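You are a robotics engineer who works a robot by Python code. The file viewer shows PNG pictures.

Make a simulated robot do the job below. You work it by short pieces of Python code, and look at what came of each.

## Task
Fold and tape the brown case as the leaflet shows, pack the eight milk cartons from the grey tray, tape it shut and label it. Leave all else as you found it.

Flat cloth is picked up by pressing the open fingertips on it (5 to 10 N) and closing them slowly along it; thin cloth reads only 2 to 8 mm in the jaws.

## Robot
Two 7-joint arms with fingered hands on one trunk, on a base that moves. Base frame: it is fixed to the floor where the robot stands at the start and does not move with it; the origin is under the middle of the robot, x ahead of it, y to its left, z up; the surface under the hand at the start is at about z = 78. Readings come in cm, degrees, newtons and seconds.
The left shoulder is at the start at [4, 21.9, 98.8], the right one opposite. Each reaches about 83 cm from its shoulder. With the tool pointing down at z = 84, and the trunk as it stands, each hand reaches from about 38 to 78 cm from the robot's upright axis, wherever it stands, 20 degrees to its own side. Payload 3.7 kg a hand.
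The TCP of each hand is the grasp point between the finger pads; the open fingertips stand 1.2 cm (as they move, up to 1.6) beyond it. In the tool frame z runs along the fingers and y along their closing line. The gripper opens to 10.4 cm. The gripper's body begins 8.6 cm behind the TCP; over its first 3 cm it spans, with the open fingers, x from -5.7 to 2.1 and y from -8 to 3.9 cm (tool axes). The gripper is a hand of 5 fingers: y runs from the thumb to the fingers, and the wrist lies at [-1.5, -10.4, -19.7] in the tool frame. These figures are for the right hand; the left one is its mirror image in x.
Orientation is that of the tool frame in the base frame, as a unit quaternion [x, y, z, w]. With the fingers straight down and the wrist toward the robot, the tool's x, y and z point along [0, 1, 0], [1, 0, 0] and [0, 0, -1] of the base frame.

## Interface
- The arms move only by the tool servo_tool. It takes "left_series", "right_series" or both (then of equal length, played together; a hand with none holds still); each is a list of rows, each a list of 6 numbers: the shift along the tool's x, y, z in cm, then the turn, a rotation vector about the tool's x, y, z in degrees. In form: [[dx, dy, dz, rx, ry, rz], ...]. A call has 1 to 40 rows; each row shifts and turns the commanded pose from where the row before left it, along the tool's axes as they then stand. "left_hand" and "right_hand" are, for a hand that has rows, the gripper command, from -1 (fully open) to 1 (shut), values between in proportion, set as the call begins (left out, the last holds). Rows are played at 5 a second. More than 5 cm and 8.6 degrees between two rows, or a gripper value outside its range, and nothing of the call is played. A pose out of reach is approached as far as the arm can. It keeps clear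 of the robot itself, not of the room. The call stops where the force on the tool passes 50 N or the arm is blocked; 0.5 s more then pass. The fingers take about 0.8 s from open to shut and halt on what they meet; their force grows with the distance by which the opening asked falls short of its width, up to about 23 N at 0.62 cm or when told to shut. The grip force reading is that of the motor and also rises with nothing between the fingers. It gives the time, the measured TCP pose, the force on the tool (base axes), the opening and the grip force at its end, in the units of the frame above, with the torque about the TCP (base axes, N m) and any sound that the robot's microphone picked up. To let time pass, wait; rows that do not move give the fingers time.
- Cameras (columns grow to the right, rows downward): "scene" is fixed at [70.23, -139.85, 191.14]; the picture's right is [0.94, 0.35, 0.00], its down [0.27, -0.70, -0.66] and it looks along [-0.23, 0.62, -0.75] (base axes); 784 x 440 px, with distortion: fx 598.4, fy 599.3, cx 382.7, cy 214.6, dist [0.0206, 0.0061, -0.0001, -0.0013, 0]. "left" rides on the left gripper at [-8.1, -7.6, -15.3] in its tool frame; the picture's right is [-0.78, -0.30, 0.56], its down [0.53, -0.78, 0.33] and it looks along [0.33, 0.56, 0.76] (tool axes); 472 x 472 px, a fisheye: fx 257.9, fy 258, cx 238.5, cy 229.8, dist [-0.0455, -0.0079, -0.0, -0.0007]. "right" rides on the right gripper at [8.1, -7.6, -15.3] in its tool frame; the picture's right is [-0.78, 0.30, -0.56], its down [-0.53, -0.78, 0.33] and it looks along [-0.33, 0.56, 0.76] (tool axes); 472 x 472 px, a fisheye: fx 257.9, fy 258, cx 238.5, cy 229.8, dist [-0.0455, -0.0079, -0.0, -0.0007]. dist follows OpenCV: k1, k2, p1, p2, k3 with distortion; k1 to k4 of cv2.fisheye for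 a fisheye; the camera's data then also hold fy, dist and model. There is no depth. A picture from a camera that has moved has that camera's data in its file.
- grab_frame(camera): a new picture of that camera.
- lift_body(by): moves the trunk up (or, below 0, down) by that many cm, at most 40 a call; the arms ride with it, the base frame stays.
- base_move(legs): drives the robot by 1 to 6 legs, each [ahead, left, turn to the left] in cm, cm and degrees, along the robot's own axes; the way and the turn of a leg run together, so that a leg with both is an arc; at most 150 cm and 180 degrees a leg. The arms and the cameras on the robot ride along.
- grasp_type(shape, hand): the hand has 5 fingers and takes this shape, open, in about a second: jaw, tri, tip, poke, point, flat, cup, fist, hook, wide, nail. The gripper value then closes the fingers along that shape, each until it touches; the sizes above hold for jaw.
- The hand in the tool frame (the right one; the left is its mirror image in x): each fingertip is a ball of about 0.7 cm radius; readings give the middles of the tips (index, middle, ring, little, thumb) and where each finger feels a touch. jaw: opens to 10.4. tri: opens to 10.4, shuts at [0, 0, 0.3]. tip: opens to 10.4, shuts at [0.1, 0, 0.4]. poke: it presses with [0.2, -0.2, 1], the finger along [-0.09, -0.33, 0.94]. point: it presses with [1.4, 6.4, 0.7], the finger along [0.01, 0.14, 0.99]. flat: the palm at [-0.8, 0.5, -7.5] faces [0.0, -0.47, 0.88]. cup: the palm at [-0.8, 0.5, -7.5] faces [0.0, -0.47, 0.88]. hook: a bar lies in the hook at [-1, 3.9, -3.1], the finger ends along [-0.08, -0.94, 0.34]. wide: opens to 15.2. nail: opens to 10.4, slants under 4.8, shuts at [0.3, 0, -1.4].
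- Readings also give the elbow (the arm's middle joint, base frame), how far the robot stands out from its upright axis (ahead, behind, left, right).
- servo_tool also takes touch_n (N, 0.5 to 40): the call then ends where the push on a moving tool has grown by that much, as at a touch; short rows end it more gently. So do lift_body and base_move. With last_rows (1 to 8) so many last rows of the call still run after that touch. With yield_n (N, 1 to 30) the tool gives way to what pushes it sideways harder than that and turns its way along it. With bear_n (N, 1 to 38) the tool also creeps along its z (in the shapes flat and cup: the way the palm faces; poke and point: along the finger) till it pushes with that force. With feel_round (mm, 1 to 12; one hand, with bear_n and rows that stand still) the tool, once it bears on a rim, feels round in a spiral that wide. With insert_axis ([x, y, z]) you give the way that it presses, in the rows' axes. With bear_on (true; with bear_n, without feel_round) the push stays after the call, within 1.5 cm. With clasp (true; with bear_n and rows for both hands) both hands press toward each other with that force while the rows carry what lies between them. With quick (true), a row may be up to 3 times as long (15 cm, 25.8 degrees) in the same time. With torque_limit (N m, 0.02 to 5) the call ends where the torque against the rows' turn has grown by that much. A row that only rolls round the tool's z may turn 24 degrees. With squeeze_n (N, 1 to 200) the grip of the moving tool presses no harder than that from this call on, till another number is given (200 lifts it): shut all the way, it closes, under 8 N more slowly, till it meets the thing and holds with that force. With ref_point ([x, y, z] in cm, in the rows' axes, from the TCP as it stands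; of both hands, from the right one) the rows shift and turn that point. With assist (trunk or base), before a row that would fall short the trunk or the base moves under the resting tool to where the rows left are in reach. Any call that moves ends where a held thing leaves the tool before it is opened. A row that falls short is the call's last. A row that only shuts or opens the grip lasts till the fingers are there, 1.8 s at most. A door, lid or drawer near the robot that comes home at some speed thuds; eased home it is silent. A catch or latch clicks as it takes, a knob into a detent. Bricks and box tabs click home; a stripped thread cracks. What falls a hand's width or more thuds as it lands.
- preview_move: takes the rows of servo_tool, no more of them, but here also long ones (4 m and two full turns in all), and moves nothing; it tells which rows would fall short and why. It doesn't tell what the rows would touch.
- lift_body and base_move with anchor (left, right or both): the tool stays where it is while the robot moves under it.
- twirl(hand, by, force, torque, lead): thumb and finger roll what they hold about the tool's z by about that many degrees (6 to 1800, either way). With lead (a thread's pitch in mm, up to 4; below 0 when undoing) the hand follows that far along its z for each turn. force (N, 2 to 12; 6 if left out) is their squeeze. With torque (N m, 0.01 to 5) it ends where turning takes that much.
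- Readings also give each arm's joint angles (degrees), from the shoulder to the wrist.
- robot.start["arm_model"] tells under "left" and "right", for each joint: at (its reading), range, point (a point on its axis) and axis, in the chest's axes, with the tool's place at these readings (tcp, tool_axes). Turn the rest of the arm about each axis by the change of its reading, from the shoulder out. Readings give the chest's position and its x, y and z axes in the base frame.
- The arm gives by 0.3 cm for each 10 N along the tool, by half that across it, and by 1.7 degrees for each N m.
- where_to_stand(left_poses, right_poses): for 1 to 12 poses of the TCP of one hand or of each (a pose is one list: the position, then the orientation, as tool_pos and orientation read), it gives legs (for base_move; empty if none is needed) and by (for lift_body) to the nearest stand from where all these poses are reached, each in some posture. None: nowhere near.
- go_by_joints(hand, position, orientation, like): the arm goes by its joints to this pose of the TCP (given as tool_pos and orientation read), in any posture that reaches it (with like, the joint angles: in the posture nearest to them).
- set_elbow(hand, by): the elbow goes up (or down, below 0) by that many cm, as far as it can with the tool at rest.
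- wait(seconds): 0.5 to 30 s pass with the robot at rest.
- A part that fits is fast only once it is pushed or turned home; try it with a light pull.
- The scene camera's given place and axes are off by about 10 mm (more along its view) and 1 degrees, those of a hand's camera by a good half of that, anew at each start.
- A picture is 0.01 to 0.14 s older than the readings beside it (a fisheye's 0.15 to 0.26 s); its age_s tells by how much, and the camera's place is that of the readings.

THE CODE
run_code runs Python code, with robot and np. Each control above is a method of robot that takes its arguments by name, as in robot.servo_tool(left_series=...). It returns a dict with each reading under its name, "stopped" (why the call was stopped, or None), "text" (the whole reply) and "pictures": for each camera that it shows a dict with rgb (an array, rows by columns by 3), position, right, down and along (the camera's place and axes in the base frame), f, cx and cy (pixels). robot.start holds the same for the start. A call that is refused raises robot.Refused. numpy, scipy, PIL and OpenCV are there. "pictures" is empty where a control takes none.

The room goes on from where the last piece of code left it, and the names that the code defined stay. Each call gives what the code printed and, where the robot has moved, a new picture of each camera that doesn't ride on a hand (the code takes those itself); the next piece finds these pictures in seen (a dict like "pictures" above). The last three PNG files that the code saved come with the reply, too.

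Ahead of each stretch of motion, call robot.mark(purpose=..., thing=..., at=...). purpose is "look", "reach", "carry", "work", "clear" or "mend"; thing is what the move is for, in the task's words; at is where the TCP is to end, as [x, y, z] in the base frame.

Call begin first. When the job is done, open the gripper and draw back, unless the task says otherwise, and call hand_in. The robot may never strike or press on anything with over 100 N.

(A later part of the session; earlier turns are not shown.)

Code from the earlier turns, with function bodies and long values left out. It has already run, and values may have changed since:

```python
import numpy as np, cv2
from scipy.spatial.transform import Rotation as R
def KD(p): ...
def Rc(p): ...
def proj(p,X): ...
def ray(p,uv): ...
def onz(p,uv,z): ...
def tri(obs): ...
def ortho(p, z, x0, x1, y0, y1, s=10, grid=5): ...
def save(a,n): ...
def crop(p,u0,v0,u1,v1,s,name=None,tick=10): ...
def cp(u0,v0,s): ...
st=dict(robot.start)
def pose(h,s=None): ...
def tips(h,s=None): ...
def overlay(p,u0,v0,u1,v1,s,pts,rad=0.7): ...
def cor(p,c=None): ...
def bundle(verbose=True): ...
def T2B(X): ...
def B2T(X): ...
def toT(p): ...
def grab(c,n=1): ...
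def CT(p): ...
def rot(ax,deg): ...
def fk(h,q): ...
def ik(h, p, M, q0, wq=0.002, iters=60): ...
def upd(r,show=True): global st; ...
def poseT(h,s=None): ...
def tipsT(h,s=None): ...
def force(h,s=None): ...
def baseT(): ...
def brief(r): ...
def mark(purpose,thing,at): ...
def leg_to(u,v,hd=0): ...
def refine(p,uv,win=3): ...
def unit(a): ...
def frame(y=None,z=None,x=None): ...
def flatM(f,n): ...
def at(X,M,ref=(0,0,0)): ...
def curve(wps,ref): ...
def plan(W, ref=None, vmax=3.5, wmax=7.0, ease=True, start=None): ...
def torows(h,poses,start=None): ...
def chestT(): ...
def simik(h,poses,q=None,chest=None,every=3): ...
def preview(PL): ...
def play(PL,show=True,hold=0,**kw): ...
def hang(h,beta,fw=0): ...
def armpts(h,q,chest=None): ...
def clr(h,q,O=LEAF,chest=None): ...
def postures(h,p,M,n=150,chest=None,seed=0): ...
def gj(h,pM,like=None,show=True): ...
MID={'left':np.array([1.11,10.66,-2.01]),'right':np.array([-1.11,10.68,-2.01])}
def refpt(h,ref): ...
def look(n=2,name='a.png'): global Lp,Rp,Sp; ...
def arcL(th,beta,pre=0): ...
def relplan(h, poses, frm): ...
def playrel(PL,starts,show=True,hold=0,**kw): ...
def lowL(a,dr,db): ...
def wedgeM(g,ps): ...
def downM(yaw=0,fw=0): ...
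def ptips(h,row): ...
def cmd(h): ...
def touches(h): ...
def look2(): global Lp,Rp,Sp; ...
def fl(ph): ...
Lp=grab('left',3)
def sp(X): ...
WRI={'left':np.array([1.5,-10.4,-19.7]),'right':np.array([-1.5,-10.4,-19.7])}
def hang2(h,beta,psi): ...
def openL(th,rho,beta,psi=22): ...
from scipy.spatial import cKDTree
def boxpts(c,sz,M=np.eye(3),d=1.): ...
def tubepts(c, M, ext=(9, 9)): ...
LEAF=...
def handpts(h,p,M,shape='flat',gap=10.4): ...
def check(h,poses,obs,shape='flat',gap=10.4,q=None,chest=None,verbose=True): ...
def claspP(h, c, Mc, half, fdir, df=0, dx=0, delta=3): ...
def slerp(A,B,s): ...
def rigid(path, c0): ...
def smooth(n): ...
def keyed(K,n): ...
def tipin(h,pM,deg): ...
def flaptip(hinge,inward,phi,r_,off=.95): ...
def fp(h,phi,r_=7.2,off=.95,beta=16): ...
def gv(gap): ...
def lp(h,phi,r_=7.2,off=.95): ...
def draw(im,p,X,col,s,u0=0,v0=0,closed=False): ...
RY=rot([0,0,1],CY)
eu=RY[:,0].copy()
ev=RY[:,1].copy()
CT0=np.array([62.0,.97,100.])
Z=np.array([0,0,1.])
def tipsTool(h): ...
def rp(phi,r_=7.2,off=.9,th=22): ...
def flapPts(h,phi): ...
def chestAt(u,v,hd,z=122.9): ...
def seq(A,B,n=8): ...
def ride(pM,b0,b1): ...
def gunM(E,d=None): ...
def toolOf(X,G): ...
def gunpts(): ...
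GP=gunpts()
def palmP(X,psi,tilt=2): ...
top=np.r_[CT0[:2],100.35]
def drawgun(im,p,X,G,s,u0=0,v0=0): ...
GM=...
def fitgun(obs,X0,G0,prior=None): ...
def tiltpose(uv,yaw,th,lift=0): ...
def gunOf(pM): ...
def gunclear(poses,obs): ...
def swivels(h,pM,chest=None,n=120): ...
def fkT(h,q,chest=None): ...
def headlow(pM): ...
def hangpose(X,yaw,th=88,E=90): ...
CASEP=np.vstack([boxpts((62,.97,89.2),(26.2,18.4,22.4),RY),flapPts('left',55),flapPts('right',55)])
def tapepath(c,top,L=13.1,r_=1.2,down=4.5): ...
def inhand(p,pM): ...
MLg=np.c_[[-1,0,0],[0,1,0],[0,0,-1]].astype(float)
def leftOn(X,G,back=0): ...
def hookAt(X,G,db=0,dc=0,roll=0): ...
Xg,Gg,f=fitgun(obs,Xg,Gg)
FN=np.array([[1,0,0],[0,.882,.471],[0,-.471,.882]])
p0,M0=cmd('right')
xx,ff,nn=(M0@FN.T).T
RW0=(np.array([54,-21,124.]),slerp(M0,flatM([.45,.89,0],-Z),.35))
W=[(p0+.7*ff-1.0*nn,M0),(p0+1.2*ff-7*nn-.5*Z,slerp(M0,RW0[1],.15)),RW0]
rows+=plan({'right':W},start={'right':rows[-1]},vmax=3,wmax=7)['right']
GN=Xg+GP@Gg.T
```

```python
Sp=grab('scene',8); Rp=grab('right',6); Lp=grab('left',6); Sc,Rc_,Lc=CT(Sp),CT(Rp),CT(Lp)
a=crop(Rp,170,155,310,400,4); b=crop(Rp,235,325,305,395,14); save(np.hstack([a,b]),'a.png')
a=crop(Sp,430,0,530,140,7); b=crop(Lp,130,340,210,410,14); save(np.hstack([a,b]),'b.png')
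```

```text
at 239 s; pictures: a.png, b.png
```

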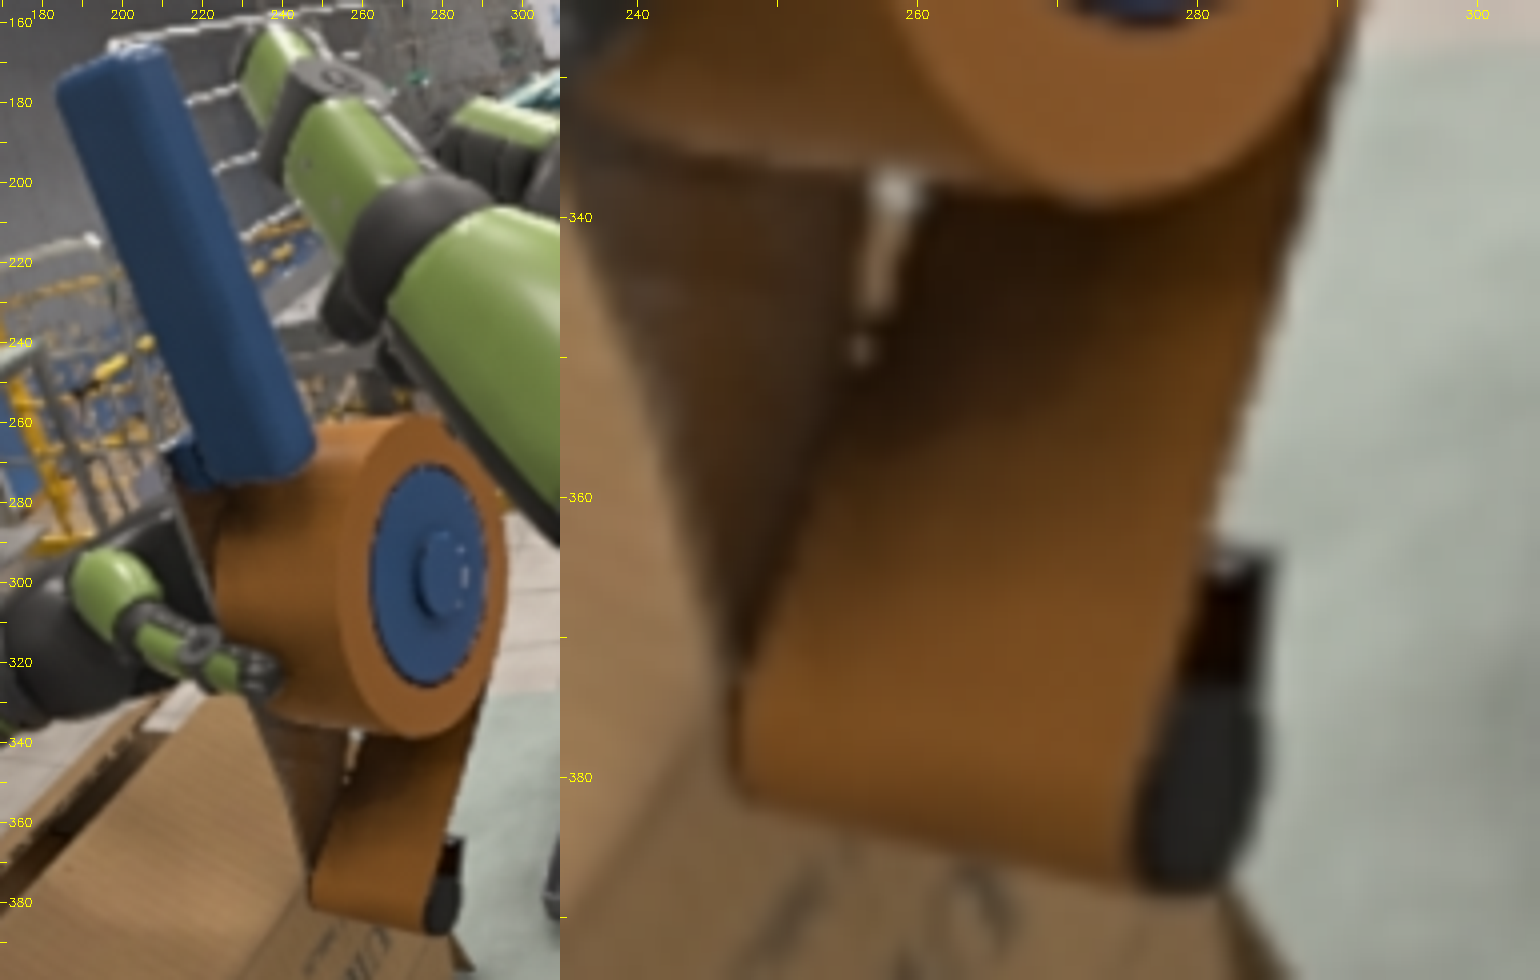

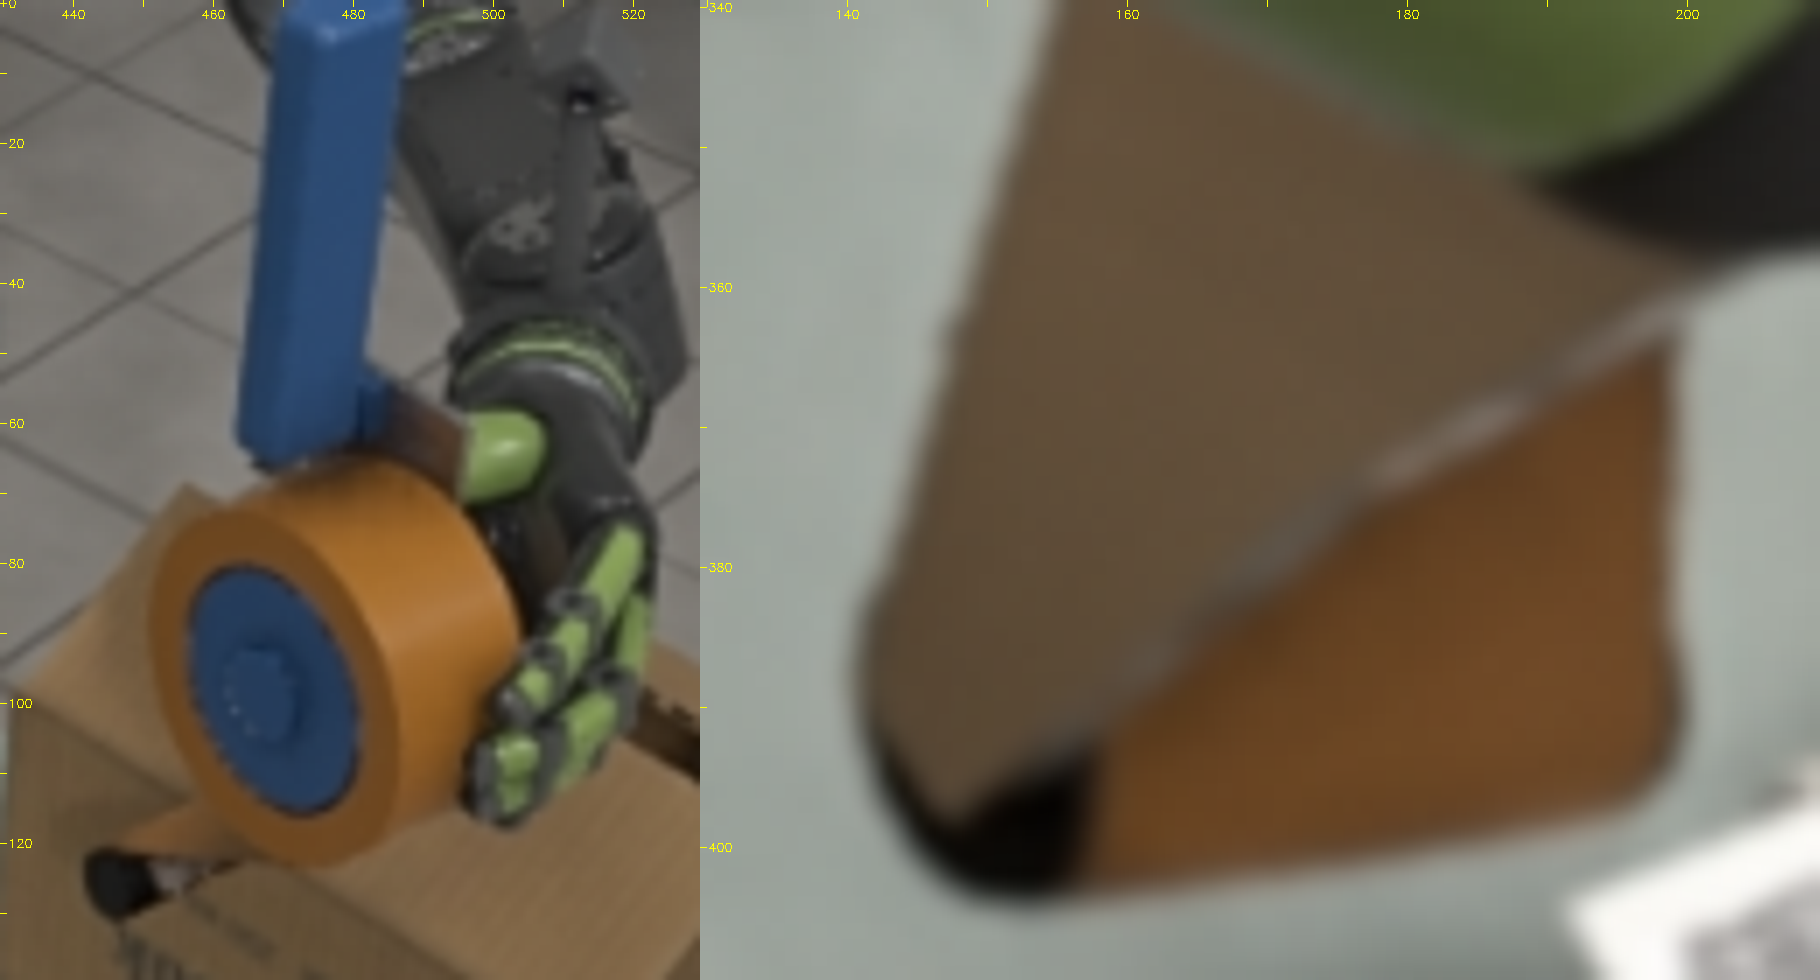

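```python
GM['roller']=(0,0,-2.6); GM['rollerB']=(0,0,2.6)
obs=[(Sc,'roller',(446,125.5)),(Sc,'disc',(468.5,97.8)),(Sc,'tailc',(478,.5)),(Rc_,'roller',(279.8,379.8)),(Rc_,'disc',(276.5,298.3)),(Rc_,'tailc',(198,170)),(Lc,'rollerB',(149.3,392.3)),(Lc,'roller',(192,387.5))]
Xg,Gg,f=fitgun(obs,Xg,Gg); print(Xg,Gg,f)
print('roller end',tri([(Sc,(446,125.5)),(Rc_,(279.8,379.8)),(Lc,(192,387.5))]), Xg+Gg@np.array(GM['roller']))
print('blade',Gg.T@(tri([(Rc_,(285.3,364)),(Sc,(455.5,127))])[0]-Xg))
pl=cmd('left'); GOFF=(Gg.T@(pl[0]-Xg),Gg.T@pl[1]); print(GOFF[0],np.degrees(R.from_matrix(MLg.T@GOFF[1]).as_rotvec()))
a=crop(Rp,170,155,310,400,4); drawgun(a,Rc_,Xg,Gg,4,170,155); b=crop(Lp,130,165,375,410,4); drawgun(b,Lc,Xg,Gg,4,130,165); save(np.hstack([a,b]),'a.png')
def palmR(X,psi,tilt=2):
    f=np.sin(np.radians(psi))*eu+np.cos(np.radians(psi))*ev; t=np.radians(tilt)
    return at(X,flatM(np.cos(t)*f-np.sin(t)*Z,-np.cos(t)*Z-np.sin(t)*f),MID['right'])
def tapepath(c,top,L=13.1,r_=1.2,down=4.5):
    K=[(L+r_+1.5,-down,82),(L+r_,-down,82),(L+r_,-2,82),(L+r_,0,80),(L+r_*.7,r_*.7,78),(L,r_,76),(L-6,r_,68),(0,r_,60),(-L+6,r_,50),(-L,r_,42),(-L-r_,0,40),(-L-r_,-down,40),(-L-r_,-down,58)]
    return [toolOf(np.r_[c[:2],top]+x*eu+z*Z,gunM(E)) for x,z,E in K]
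TP=tapepath(CT0,100.35)
RA=palmR(top-5*eu+4.5*ev+.7*Z,25); RB=palmR(top+1*eu-4.6*ev+.7*Z,25,8)
for b1 in[(7.8,2,-18),(7.8,6,-18),(7.8,8,-25),(7.8,2,-25),(7.8,10,-15)]:
    ch=chestAt(*b1); print(b1)
    q=simik('left',seq(pl,(TP[0][0]+12*Z,TP[0][1]))+[TP[0]],chest=ch,every=0)
    P=[x for i in range(len(TP)-1) for x in seq(TP[i],TP[i+1],3)]
    check('left',P,{},'jaw',10,q=q,chest=ch)
    print('   wrist distances',[round(float(np.linalg.norm(p+M@WRI['left']-(ch[0]+ch[1]@fk('left',q)[2][1]))),1) for p,M in TP])
    X,G=gunOf(TP[-2]); print('   tail ahead of the axis',(ch[1].T@(X+G@np.array([29,3.3,0])-ch[0])).round(1))
    check('right',seq(cmd('right'),(RA[0]+8*Z,RA[1]))+[RA]+seq(RA,RB),{'leaf':LEAF},chest=ch)
```

```text
[ 60.84 -14.8  104.46] [[-0.05  0.99  0.16]
 [ 0.01 -0.16  0.99]
 [ 1.    0.05 -0.01]] [-0.8 -0.1 -0.2 -0.4  0.3 -0.3  0.2  0.5  1.  -0.3 -0.3 -0.6 -0.7  0.8 -0.3 -0.7]
roller end (array([ 60.47, -17.3 , 104.5 ]), [0.1, 0.04, 0.12]) [ 60.43 -17.36 104.48]
blade [ 0.84  2.65 -2.25]
[11.02  5.61  0.95] [1.12 0.43 3.14]
(7.8, 2, -18)
left n 36 ik err 0.0 margin 14 q [-19  27   4 126 131 -33 -33] el [16. 38. 96.] {}
   wrist distances [58.8, 57.4, 56.6, 55.9, 55.1, 54.0, 47.5, 40.5, 34.0, 29.5, 29.5, 32.8, 31.5]
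   tail ahead of the axis [18.3  8.3 -5.9]
right n 17 ik err 0.0 margin 26 q [  95   27 -121   87  -12   18   98] el [ 29. -41. 124.] {}
(7.8, 6, -18)
left n 36 ik err 0.0 margin 14 q [-14  25  -4 126 124 -27 -31] el [18. 40. 95.] {}
   wrist distances [59.0, 57.6, 56.8, 56.1, 55.3, 54.2, 47.7, 40.6, 34.1, 29.5, 29.5, 32.7, 31.5]
   tail ahead of the axis [19.5  4.5 -5.9]
right n 17 ik err 0.0 margin 28 q [  91   33 -115   85  -23   24  103] el [ 26. -39. 122.] {}
(7.8, 8, -25)
left n 36 ik err 0.0 margin 10 q [-21  21   3 129 121 -27 -30] el [18. 40. 94.] {}
   wrist distances [56.9, 55.5, 54.7, 53.9, 53.1, 52.0, 45.5, 38.5, 32.2, 27.8, 27.9, 31.3, 29.9]
   tail ahead of the axis [19.7  5.  -5.9]
right n 17 ik err 0.0 margin 32 q [  88   24 -112   75  -23   32  101] el [ 24. -36. 121.] {}
(7.8, 2, -25)
left n 36 ik err 0.0 margin 11 q [-27  20  16 129 129 -37 -31] el [15. 36. 96.] {}
   wrist distances [56.6, 55.2, 54.4, 53.6, 52.8, 51.7, 45.3, 38.4, 32.2, 27.9, 28.0, 31.4, 30.0]
   tail ahead of the axis [17.2 10.4 -5.9]
right n 17 ik err 0.0 margin 27 q [  93   17 -120   79  -10   23   97] el [ 27. -39. 124.] {}
(7.8, 10, -15)
left n 36 ik err 0.0 margin 17 q [ -5  24 -17 123 119 -21 -29] el [20. 43. 94.] {}
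   wrist distances [60.6, 59.1, 58.4, 57.7, 56.9, 55.8, 49.3, 42.2, 35.6, 30.9, 30.9, 34.0, 32.9]
   tail ahead of the axis [20.8 -0.4 -5.9]
right n 17 ik err 0.0 margin 30 q [  86   42 -108   85  -31   30  106] el [ 25. -38. 121.] {}
at 239 s; pictures: scene, a.png
```

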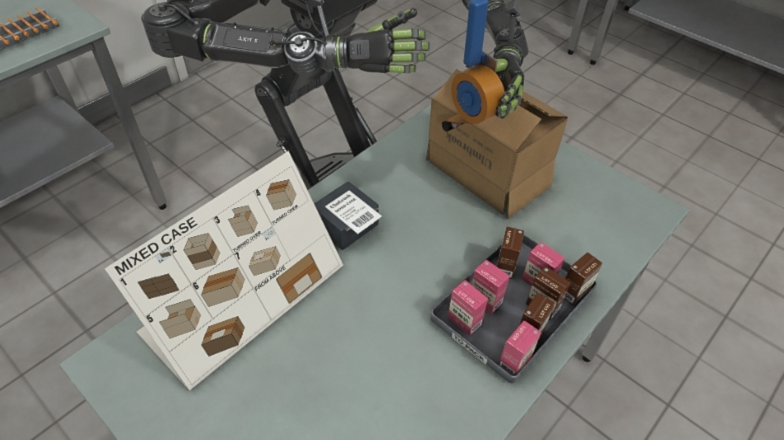

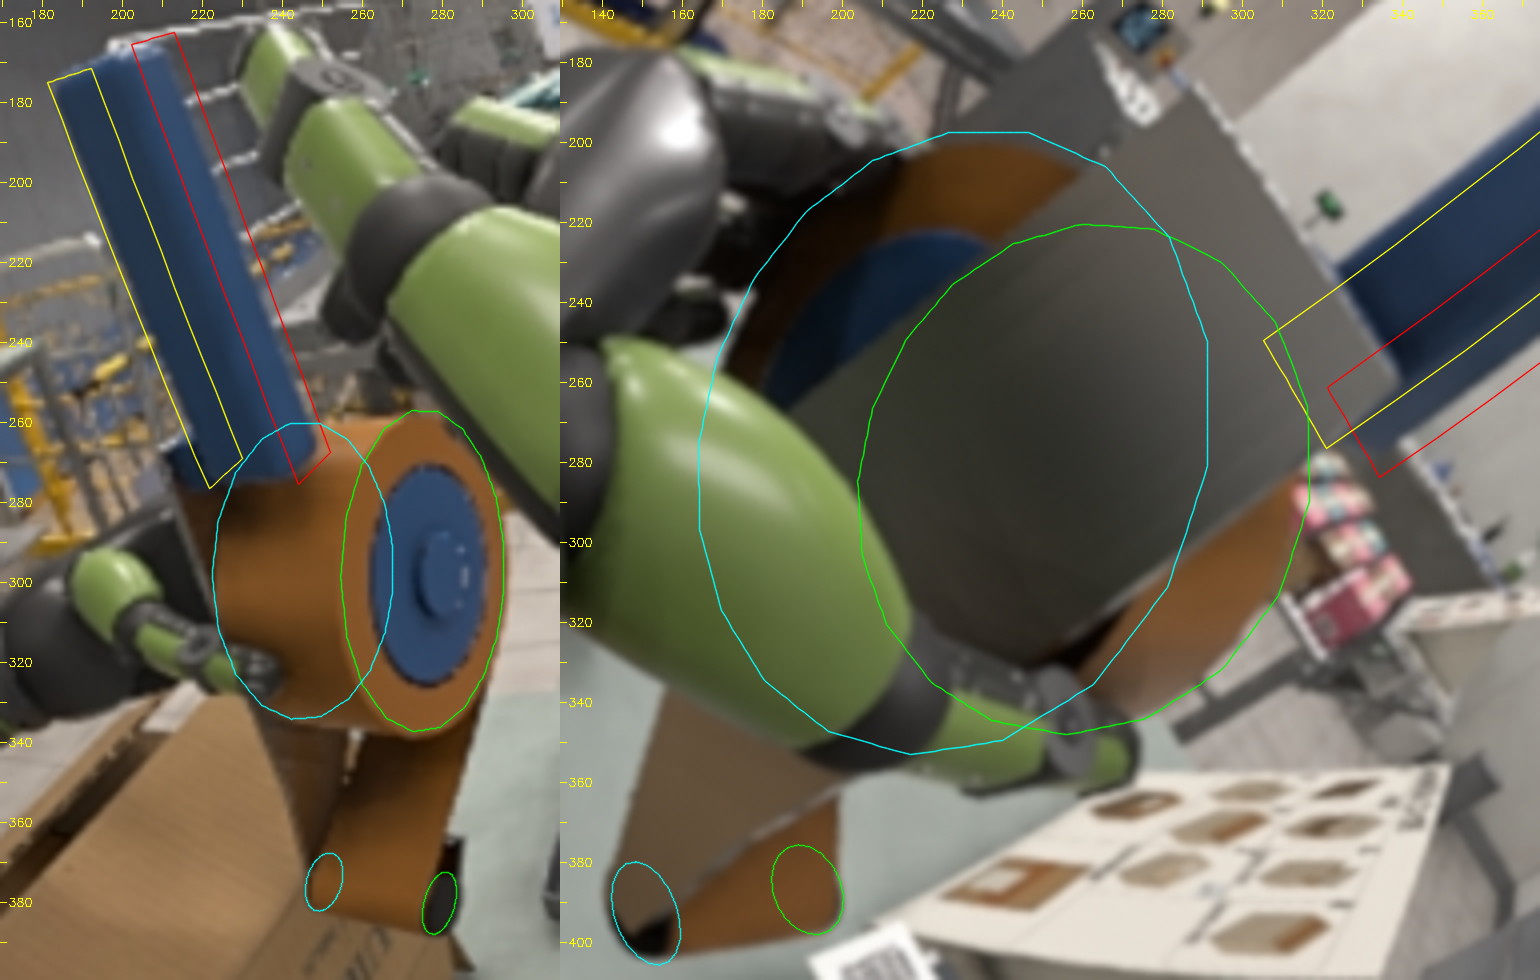

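```python
mark('carry','tape gun',TP[0][0])
upd(robot.grasp_type(shape='flat',hand='right'),False)
upd(robot.base_move(legs=[leg_to(7.3,6.5,-21)],anchor='both')); print(baseT())
Sp=grab('scene',6); Rp=grab('right',4); Lp=grab('left',4); Sc,Rc_,Lc=CT(Sp),CT(Rp),CT(Lp)
def casewire(im,p,c,s,u0=0,v0=0,zt=100.,zb=87.,col=(255,0,0)):
    C=[np.r_[c[:2],0]+sx*13.05*eu+sy*9.1*ev for sx,sy in((-1,1),(1,1),(1,-1),(-1,-1))]
    for z in(zt,zb): draw(im,p,[x+z*Z for x in C],col,s,u0,v0,True)
    for x in C: draw(im,p,[x+zb*Z,x+zt*Z],col,s,u0,v0)
a=crop(Sp,410,50,590,230,5); casewire(a,Sc,CT0,5,410,50); b=crop(Rp,90,290,340,470,4); casewire(b,Rc_,CT0,4,90,290); save(a,'a.png'); save(b,'b.png')
```

```text
t 244.0 stopped: None
  left p [ 66.14 -14.15 115.78] y [ 0.98 -0.17  0.11] z [-0.17 -0.98 -0.  ] F [-0.15  0.37  0.5 ] T [-0.   -0.02  0.01] gap 9.76 gf 23.4 q [ 75  40 -86  91 124  13  40] el [ 49.  34. 116.]
  right p [ 54.11 -20.51 123.94] y [ 0.83 -0.14  0.54] z [ 0.33  0.9  -0.29] F [0.54 0.01 0.  ] T [-0.02 -0.03  0.  ] gap 9.62 gf 0.1 q [ 90  59 -90 101  16  18 128] el [ 11. -47. 123.]
  | left_touch: [[-0.54, 5.6, -1.11], [1.26, 5.62, 0.41], [2.59, 5.23, 0.15], -, [0.0, -4.68, -2.11]]
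  | stops so far: 1
[  7.05   6.46 -20.5 ]
at 244 s; pictures: scene, a.png, b.png
```

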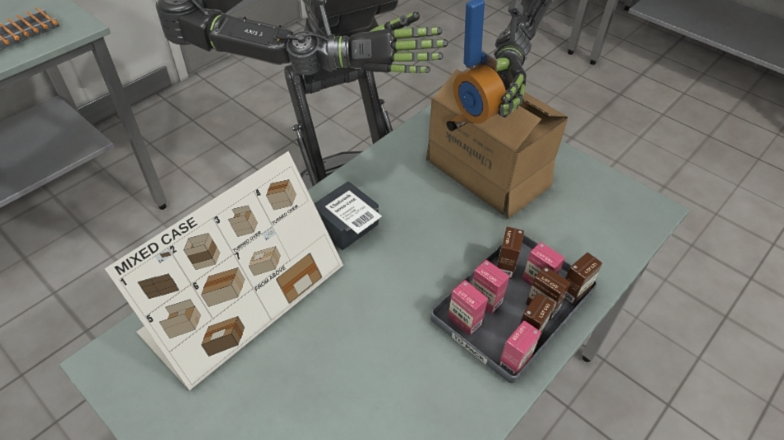

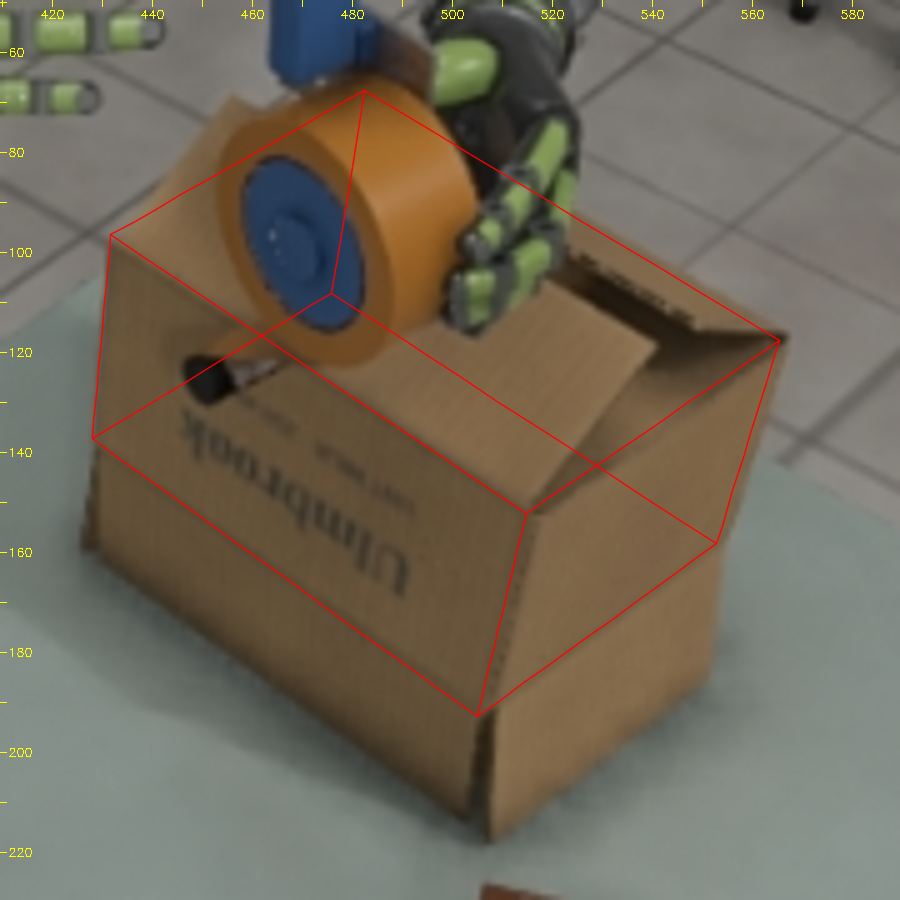

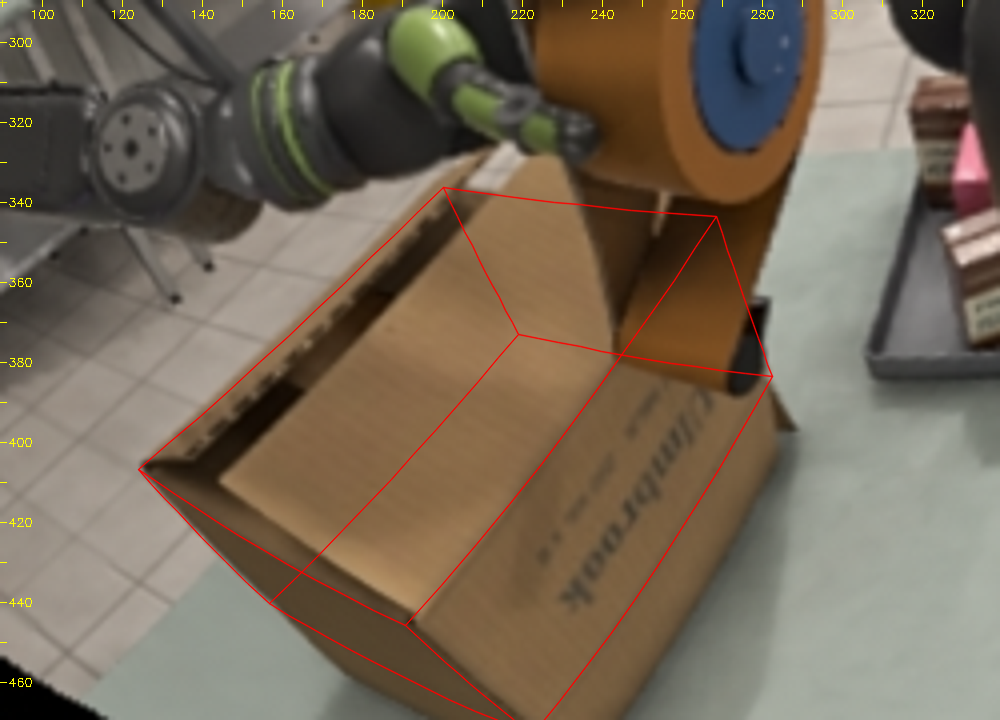

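```python
CT0=np.array([62.2,1.1,100.]); top=np.r_[CT0[:2],100.35]; HL={'left':CT0+8.95*ev,'right':CT0-8.95*ev}
def gp(x,y,z,E): return toolOf(top+x*eu+y*ev+z*Z,gunM(E))
def mind(hp,hq): return float((np.linalg.norm(hp[0][:,None]-hq[0][None],axis=2)-hp[1][:,None]-hq[1][None]).min())
def gunX(pM): X,G=gunOf(pM); return X+GP@G.T,np.zeros(len(GP))
RA=palmR(top-5.5*eu+4.5*ev+.7*Z,22,3); RAup=(RA[0]+7.2*Z,RA[1])
pr_=cmd('right')
WL=[gp(6,-12,7,84),gp(13,-6.5,7.5,82),gp(16.3,-1.5,6,81),gp(16.6,0,4.5,81)]
WR=[(pr_[0]+[-1,0,-2],slerp(pr_[1],RA[1],.25)),(pr_[0]+[-1,3,-8],slerp(pr_[1],RA[1],.65)),(RAup[0]+[0,-3.5,2.5],slerp(pr_[1],RA[1],.92)),RAup]
PA=plan({'left':WL,'right':WR},vmax=3.2,wmax=7); print(len(PA['left']))
CASEP=np.vstack([boxpts((62.2,1.1,89.2),(26.2,18.4,22.4),RY),flapPts('left',55),flapPts('right',55)])
check('left',PA['left'],{'case':CASEP},'jaw',10); check('right',PA['right'],{'leaf':LEAF,'case':CASEP}); print(gunclear(PA['left'],{'case':CASEP}))
print([(round(mind(handpts('right',*a),gunX(b)),1),round(mind(handpts('right',*a),handpts('left',*b,'jaw',10)),1)) for a,b in zip(PA['right'],PA['left'])])
preview({'left':PA['left']+seq(WL[-1],gp(14.3,0,-4.5,82),4),'right':PA['right']+seq(RAup,RA,4)})
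```

```text
15
left n 15 ik err 0.0 margin 40 q [ 58  27 -26  50 124 -40  -1] el [ 47.  30. 109.] {'hand-case': (4.9, 0)}
right n 15 ik err 0.0 margin 32 q [  99   27 -115  100  -25   12  114] el [ 26. -37. 126.] {'hand-case': (2.2, 14)}
{'case': (1.7, 8)}
[(7.1, 15.0), (8.1, 14.8), (9.2, 14.7), (10.4, 14.7), (11.5, 14.6), (12.8, 14.6), (13.6, 14.7), (14.0, 14.6), (14.5, 14.5), (15.2, 14.7), (16.2, 15.3), (16.8, 16.2), (17.1, 17.0), (17.5, 17.5), (17.8, 17.7)]
every row is in reach
left fingertips at the last pose, as now bent (base frame): [[79.6, -33.8, 109.3], [79.6, -34.1, 107.5], [79.7, -33.8, 105.9], [80.3, -32.2, 104.3], [69.5, -28.3, 106.4]]
right fingertips at the last pose, as now bent (base frame): [[52.8, -15.5, 100.9], [55.0, -16.3, 100.9], [55.7, -18.6, 101.0], [55.2, -22.1, 101.1], [47.5, -16.1, 101.4]]
at 244 s; pictures: scene
```

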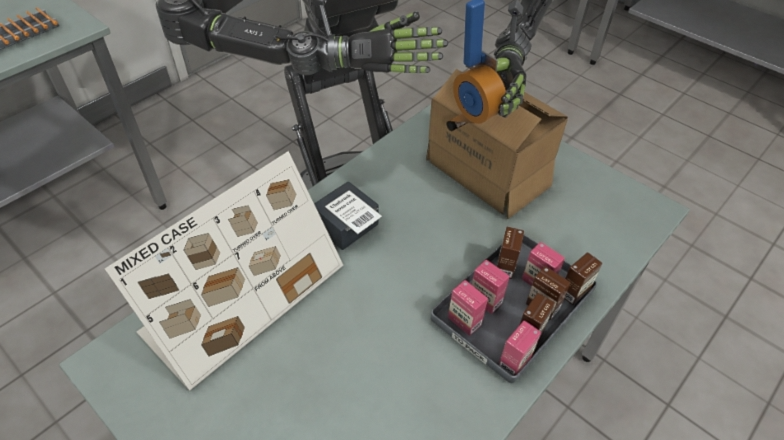

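```python
WL=[gp(6,-12,7.5,84),gp(13,-6.5,8.6,82),gp(16.5,-1.5,6.6,81),gp(16.6,0,4.5,81)]
PA=plan({'left':WL,'right':WR},vmax=3.2,wmax=7)
mark('reach','long bottom flaps of the case',RA[0])
play(PA,show=False); print(st['stopped'],force('left').round(1),force('right').round(1))
if not st['stopped']:
    mark('work','long bottom flaps of the case',RA[0])
    play({'right':[(RA[0]+d*Z,RA[1]) for d in(6.2,5.2,4.3,3.4,2.6,1.9,1.3,.8,.4,.1,-.15,-.4)]},touch_n=13)
    print(touches('right'))
look(2); crop(Sp,410,20,610,230,5,'c.png')
```

```text
None [-0.2  0.7 -4.1] [-0.6 -0.6  0.3]
t 251.9 stopped: None
  left p [ 82.76   0.2  116.73] y [ 0.97 -0.1   0.21] z [-0.1  -0.99 -0.01] F [ 0.88 -0.28 -4.8 ] T [ 0.05 -0.02  0.  ] gap 9.71 gf 22.8 q [ 58  28 -26  50 124 -39   0] el [ 47.  30. 110.]
  right p [52.17 -1.25 94.7 ] y [0.42 0.8  0.43] z [ 0.2   0.38 -0.9 ] F [-0.45  0.03  5.4 ] T [ 0.18 -0.07 -0.12] gap 0.0 gf 0.0 q [  86   26 -113   95  -26   11  105] el [ 26. -37. 120.]
  | left_touch: [[-0.49, 5.58, -1.07], [1.03, 5.64, 0.39], [2.59, 5.36, 0.14], -, [-0.03, -4.66, -1.99]]
  | right_touch: [[1.22, 9.37, -1.98], -, [-3.36, 9.46, -1.98], [-5.55, 7.54, -3.19], [3.25, 3.26, -5.37]]
  | right joints allow a turn about the tool's z of: [170.0, -290.0]
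  | stops so far: 1
[array([ 54.61,   6.04, 100.54]), None, array([ 58.71,   4.  , 100.56]), array([ 59.61,   0.99, 100.82]), array([ 49.59,   0.79, 100.96])]
at 252 s; pictures: scene, a.png, c.png
```

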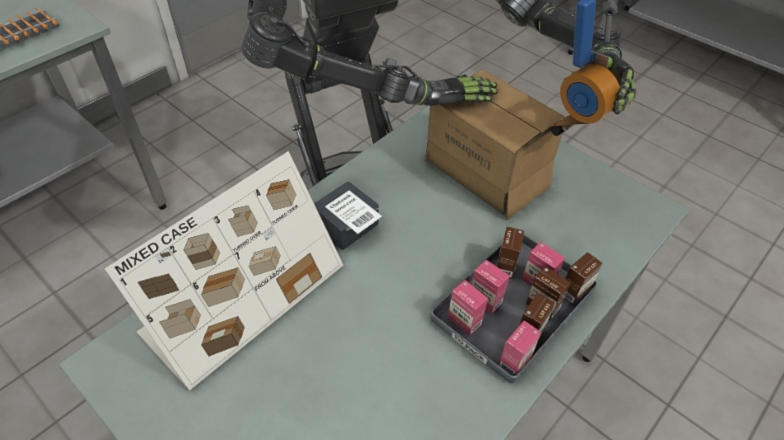

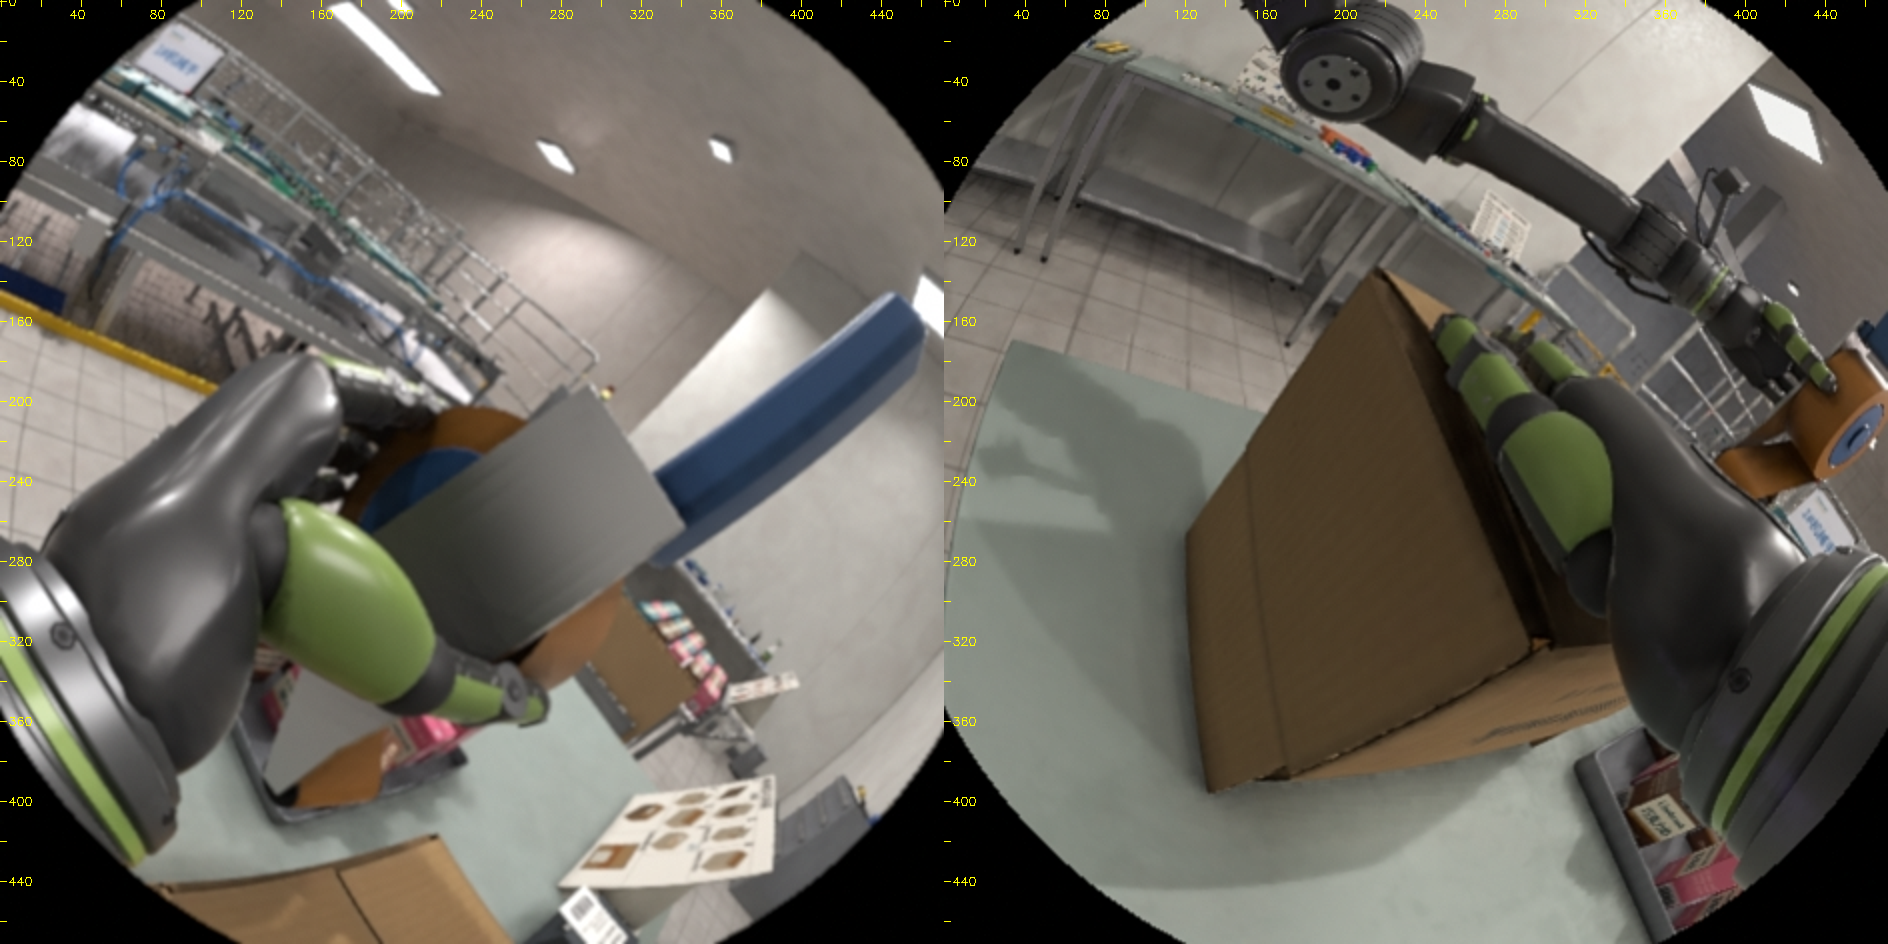

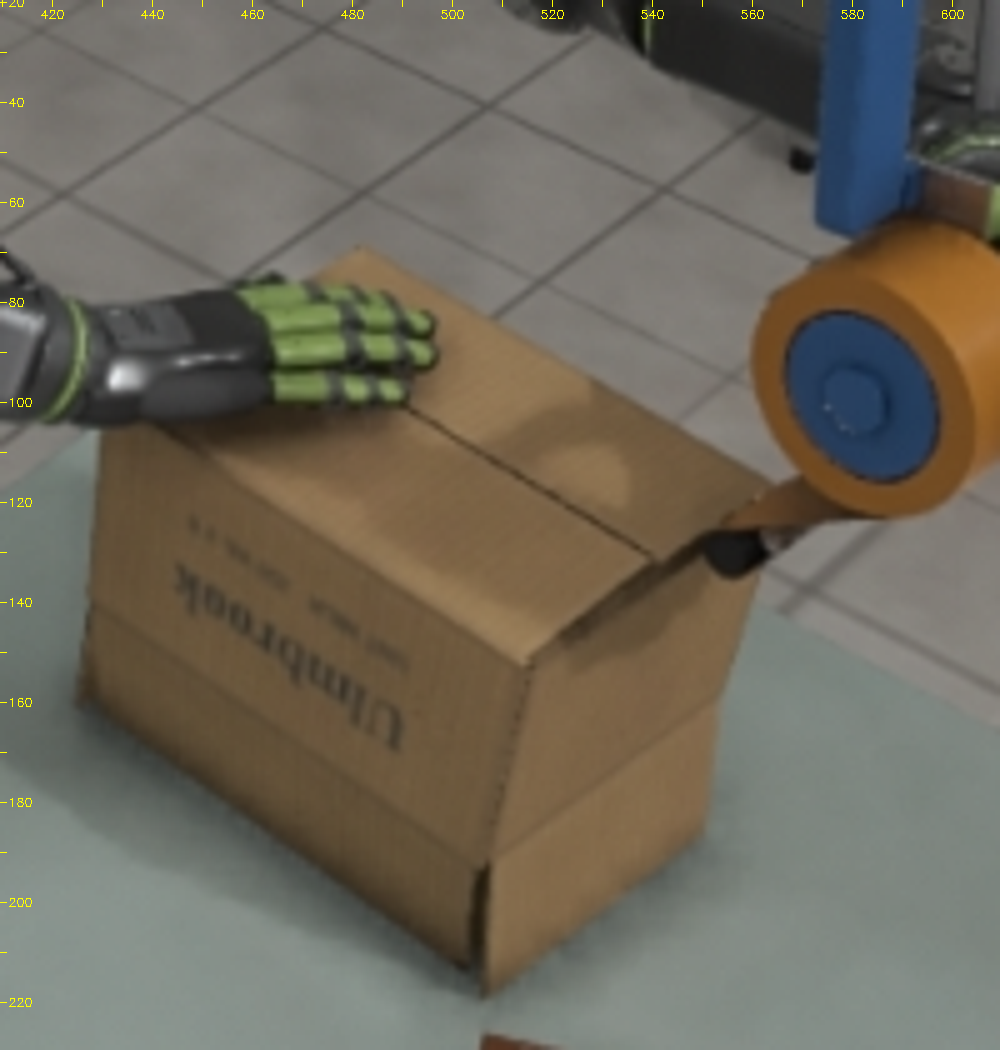

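```python
upd(robot.servo_tool(right_series=[[0.]*6]*5,bear_n=12,bear_on=True)); print(touches('right'))
Sp=grab('scene',8); Rp=grab('right',6); Lp=grab('left',6); Sc,Rc_,Lc=CT(Sp),CT(Rp),CT(Lp)
X,G=gunOf(poseT('left'))
a=crop(Sp,490,0,620,170,6); drawgun(a,Sc,X,G,6,490,0); casewire(a,Sc,CT0,6,490,0); b=crop(Lp,70,302,250,472,6); drawgun(b,Lc,X,G,6,70,302); casewire(b,Lc,CT0,6,70,302); save(np.hstack([a,b]),'a.png')
a=crop(Rp,370,160,472,260,8); drawgun(a,Rc_,X,G,8,370,160); b=crop(Lp,272,120,472,320,4); drawgun(b,Lc,X,G,4,272,120); save(np.hstack([a,b]),'b.png')
```

```text
t 253.4 stopped: None
  left p [ 82.76   0.21 116.74] y [ 0.97 -0.1   0.21] z [-0.1  -0.99 -0.01] F [ 0.03  0.45 -4.1 ] T [ 0.03 -0.02  0.  ] gap 9.71 gf 23.2 q [ 58  28 -26  50 124 -39   0] el [ 47.  30. 110.]
  right p [52.31 -1.28 94.17] y [0.41 0.8  0.44] z [ 0.21  0.39 -0.9 ] F [ 1.16 -0.71  9.6 ] T [ 0.45 -0.27 -0.05] gap 0.0 gf 0.0 q [  85   26 -112   95  -27   11  104] el [ 26. -37. 119.]
  | left_mean force: [-0.17, 0.1, -4.07]
  | left_touch: [[-0.55, 5.63, -1.09], [1.09, 5.63, 0.41], [2.58, 5.27, 0.05], -, [0.08, -4.72, -1.94]]
  | right_mean force: [0.97, -0.27, 7.63]
  | right_still pressing with: 12
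  | right_touch: [[1.16, 9.35, -2.05], [-0.97, 10.41, -1.5], [-3.14, 9.51, -1.86], [-5.61, 7.3, -3.08], [3.47, 3.17, -5.09]]
  | right joints allow a turn about the tool's z of: [170.0, -290.0]
  | stops so far: 1
[array([ 54.7 ,   5.9 , 100.14]), array([ 57.14,   5.98, 100.13]), array([ 58.62,   4.12, 100.06]), array([ 59.65,   0.74, 100.19]), array([ 49.48,   0.85, 100.12])]
at 253 s; pictures: scene, a.png, b.png
```

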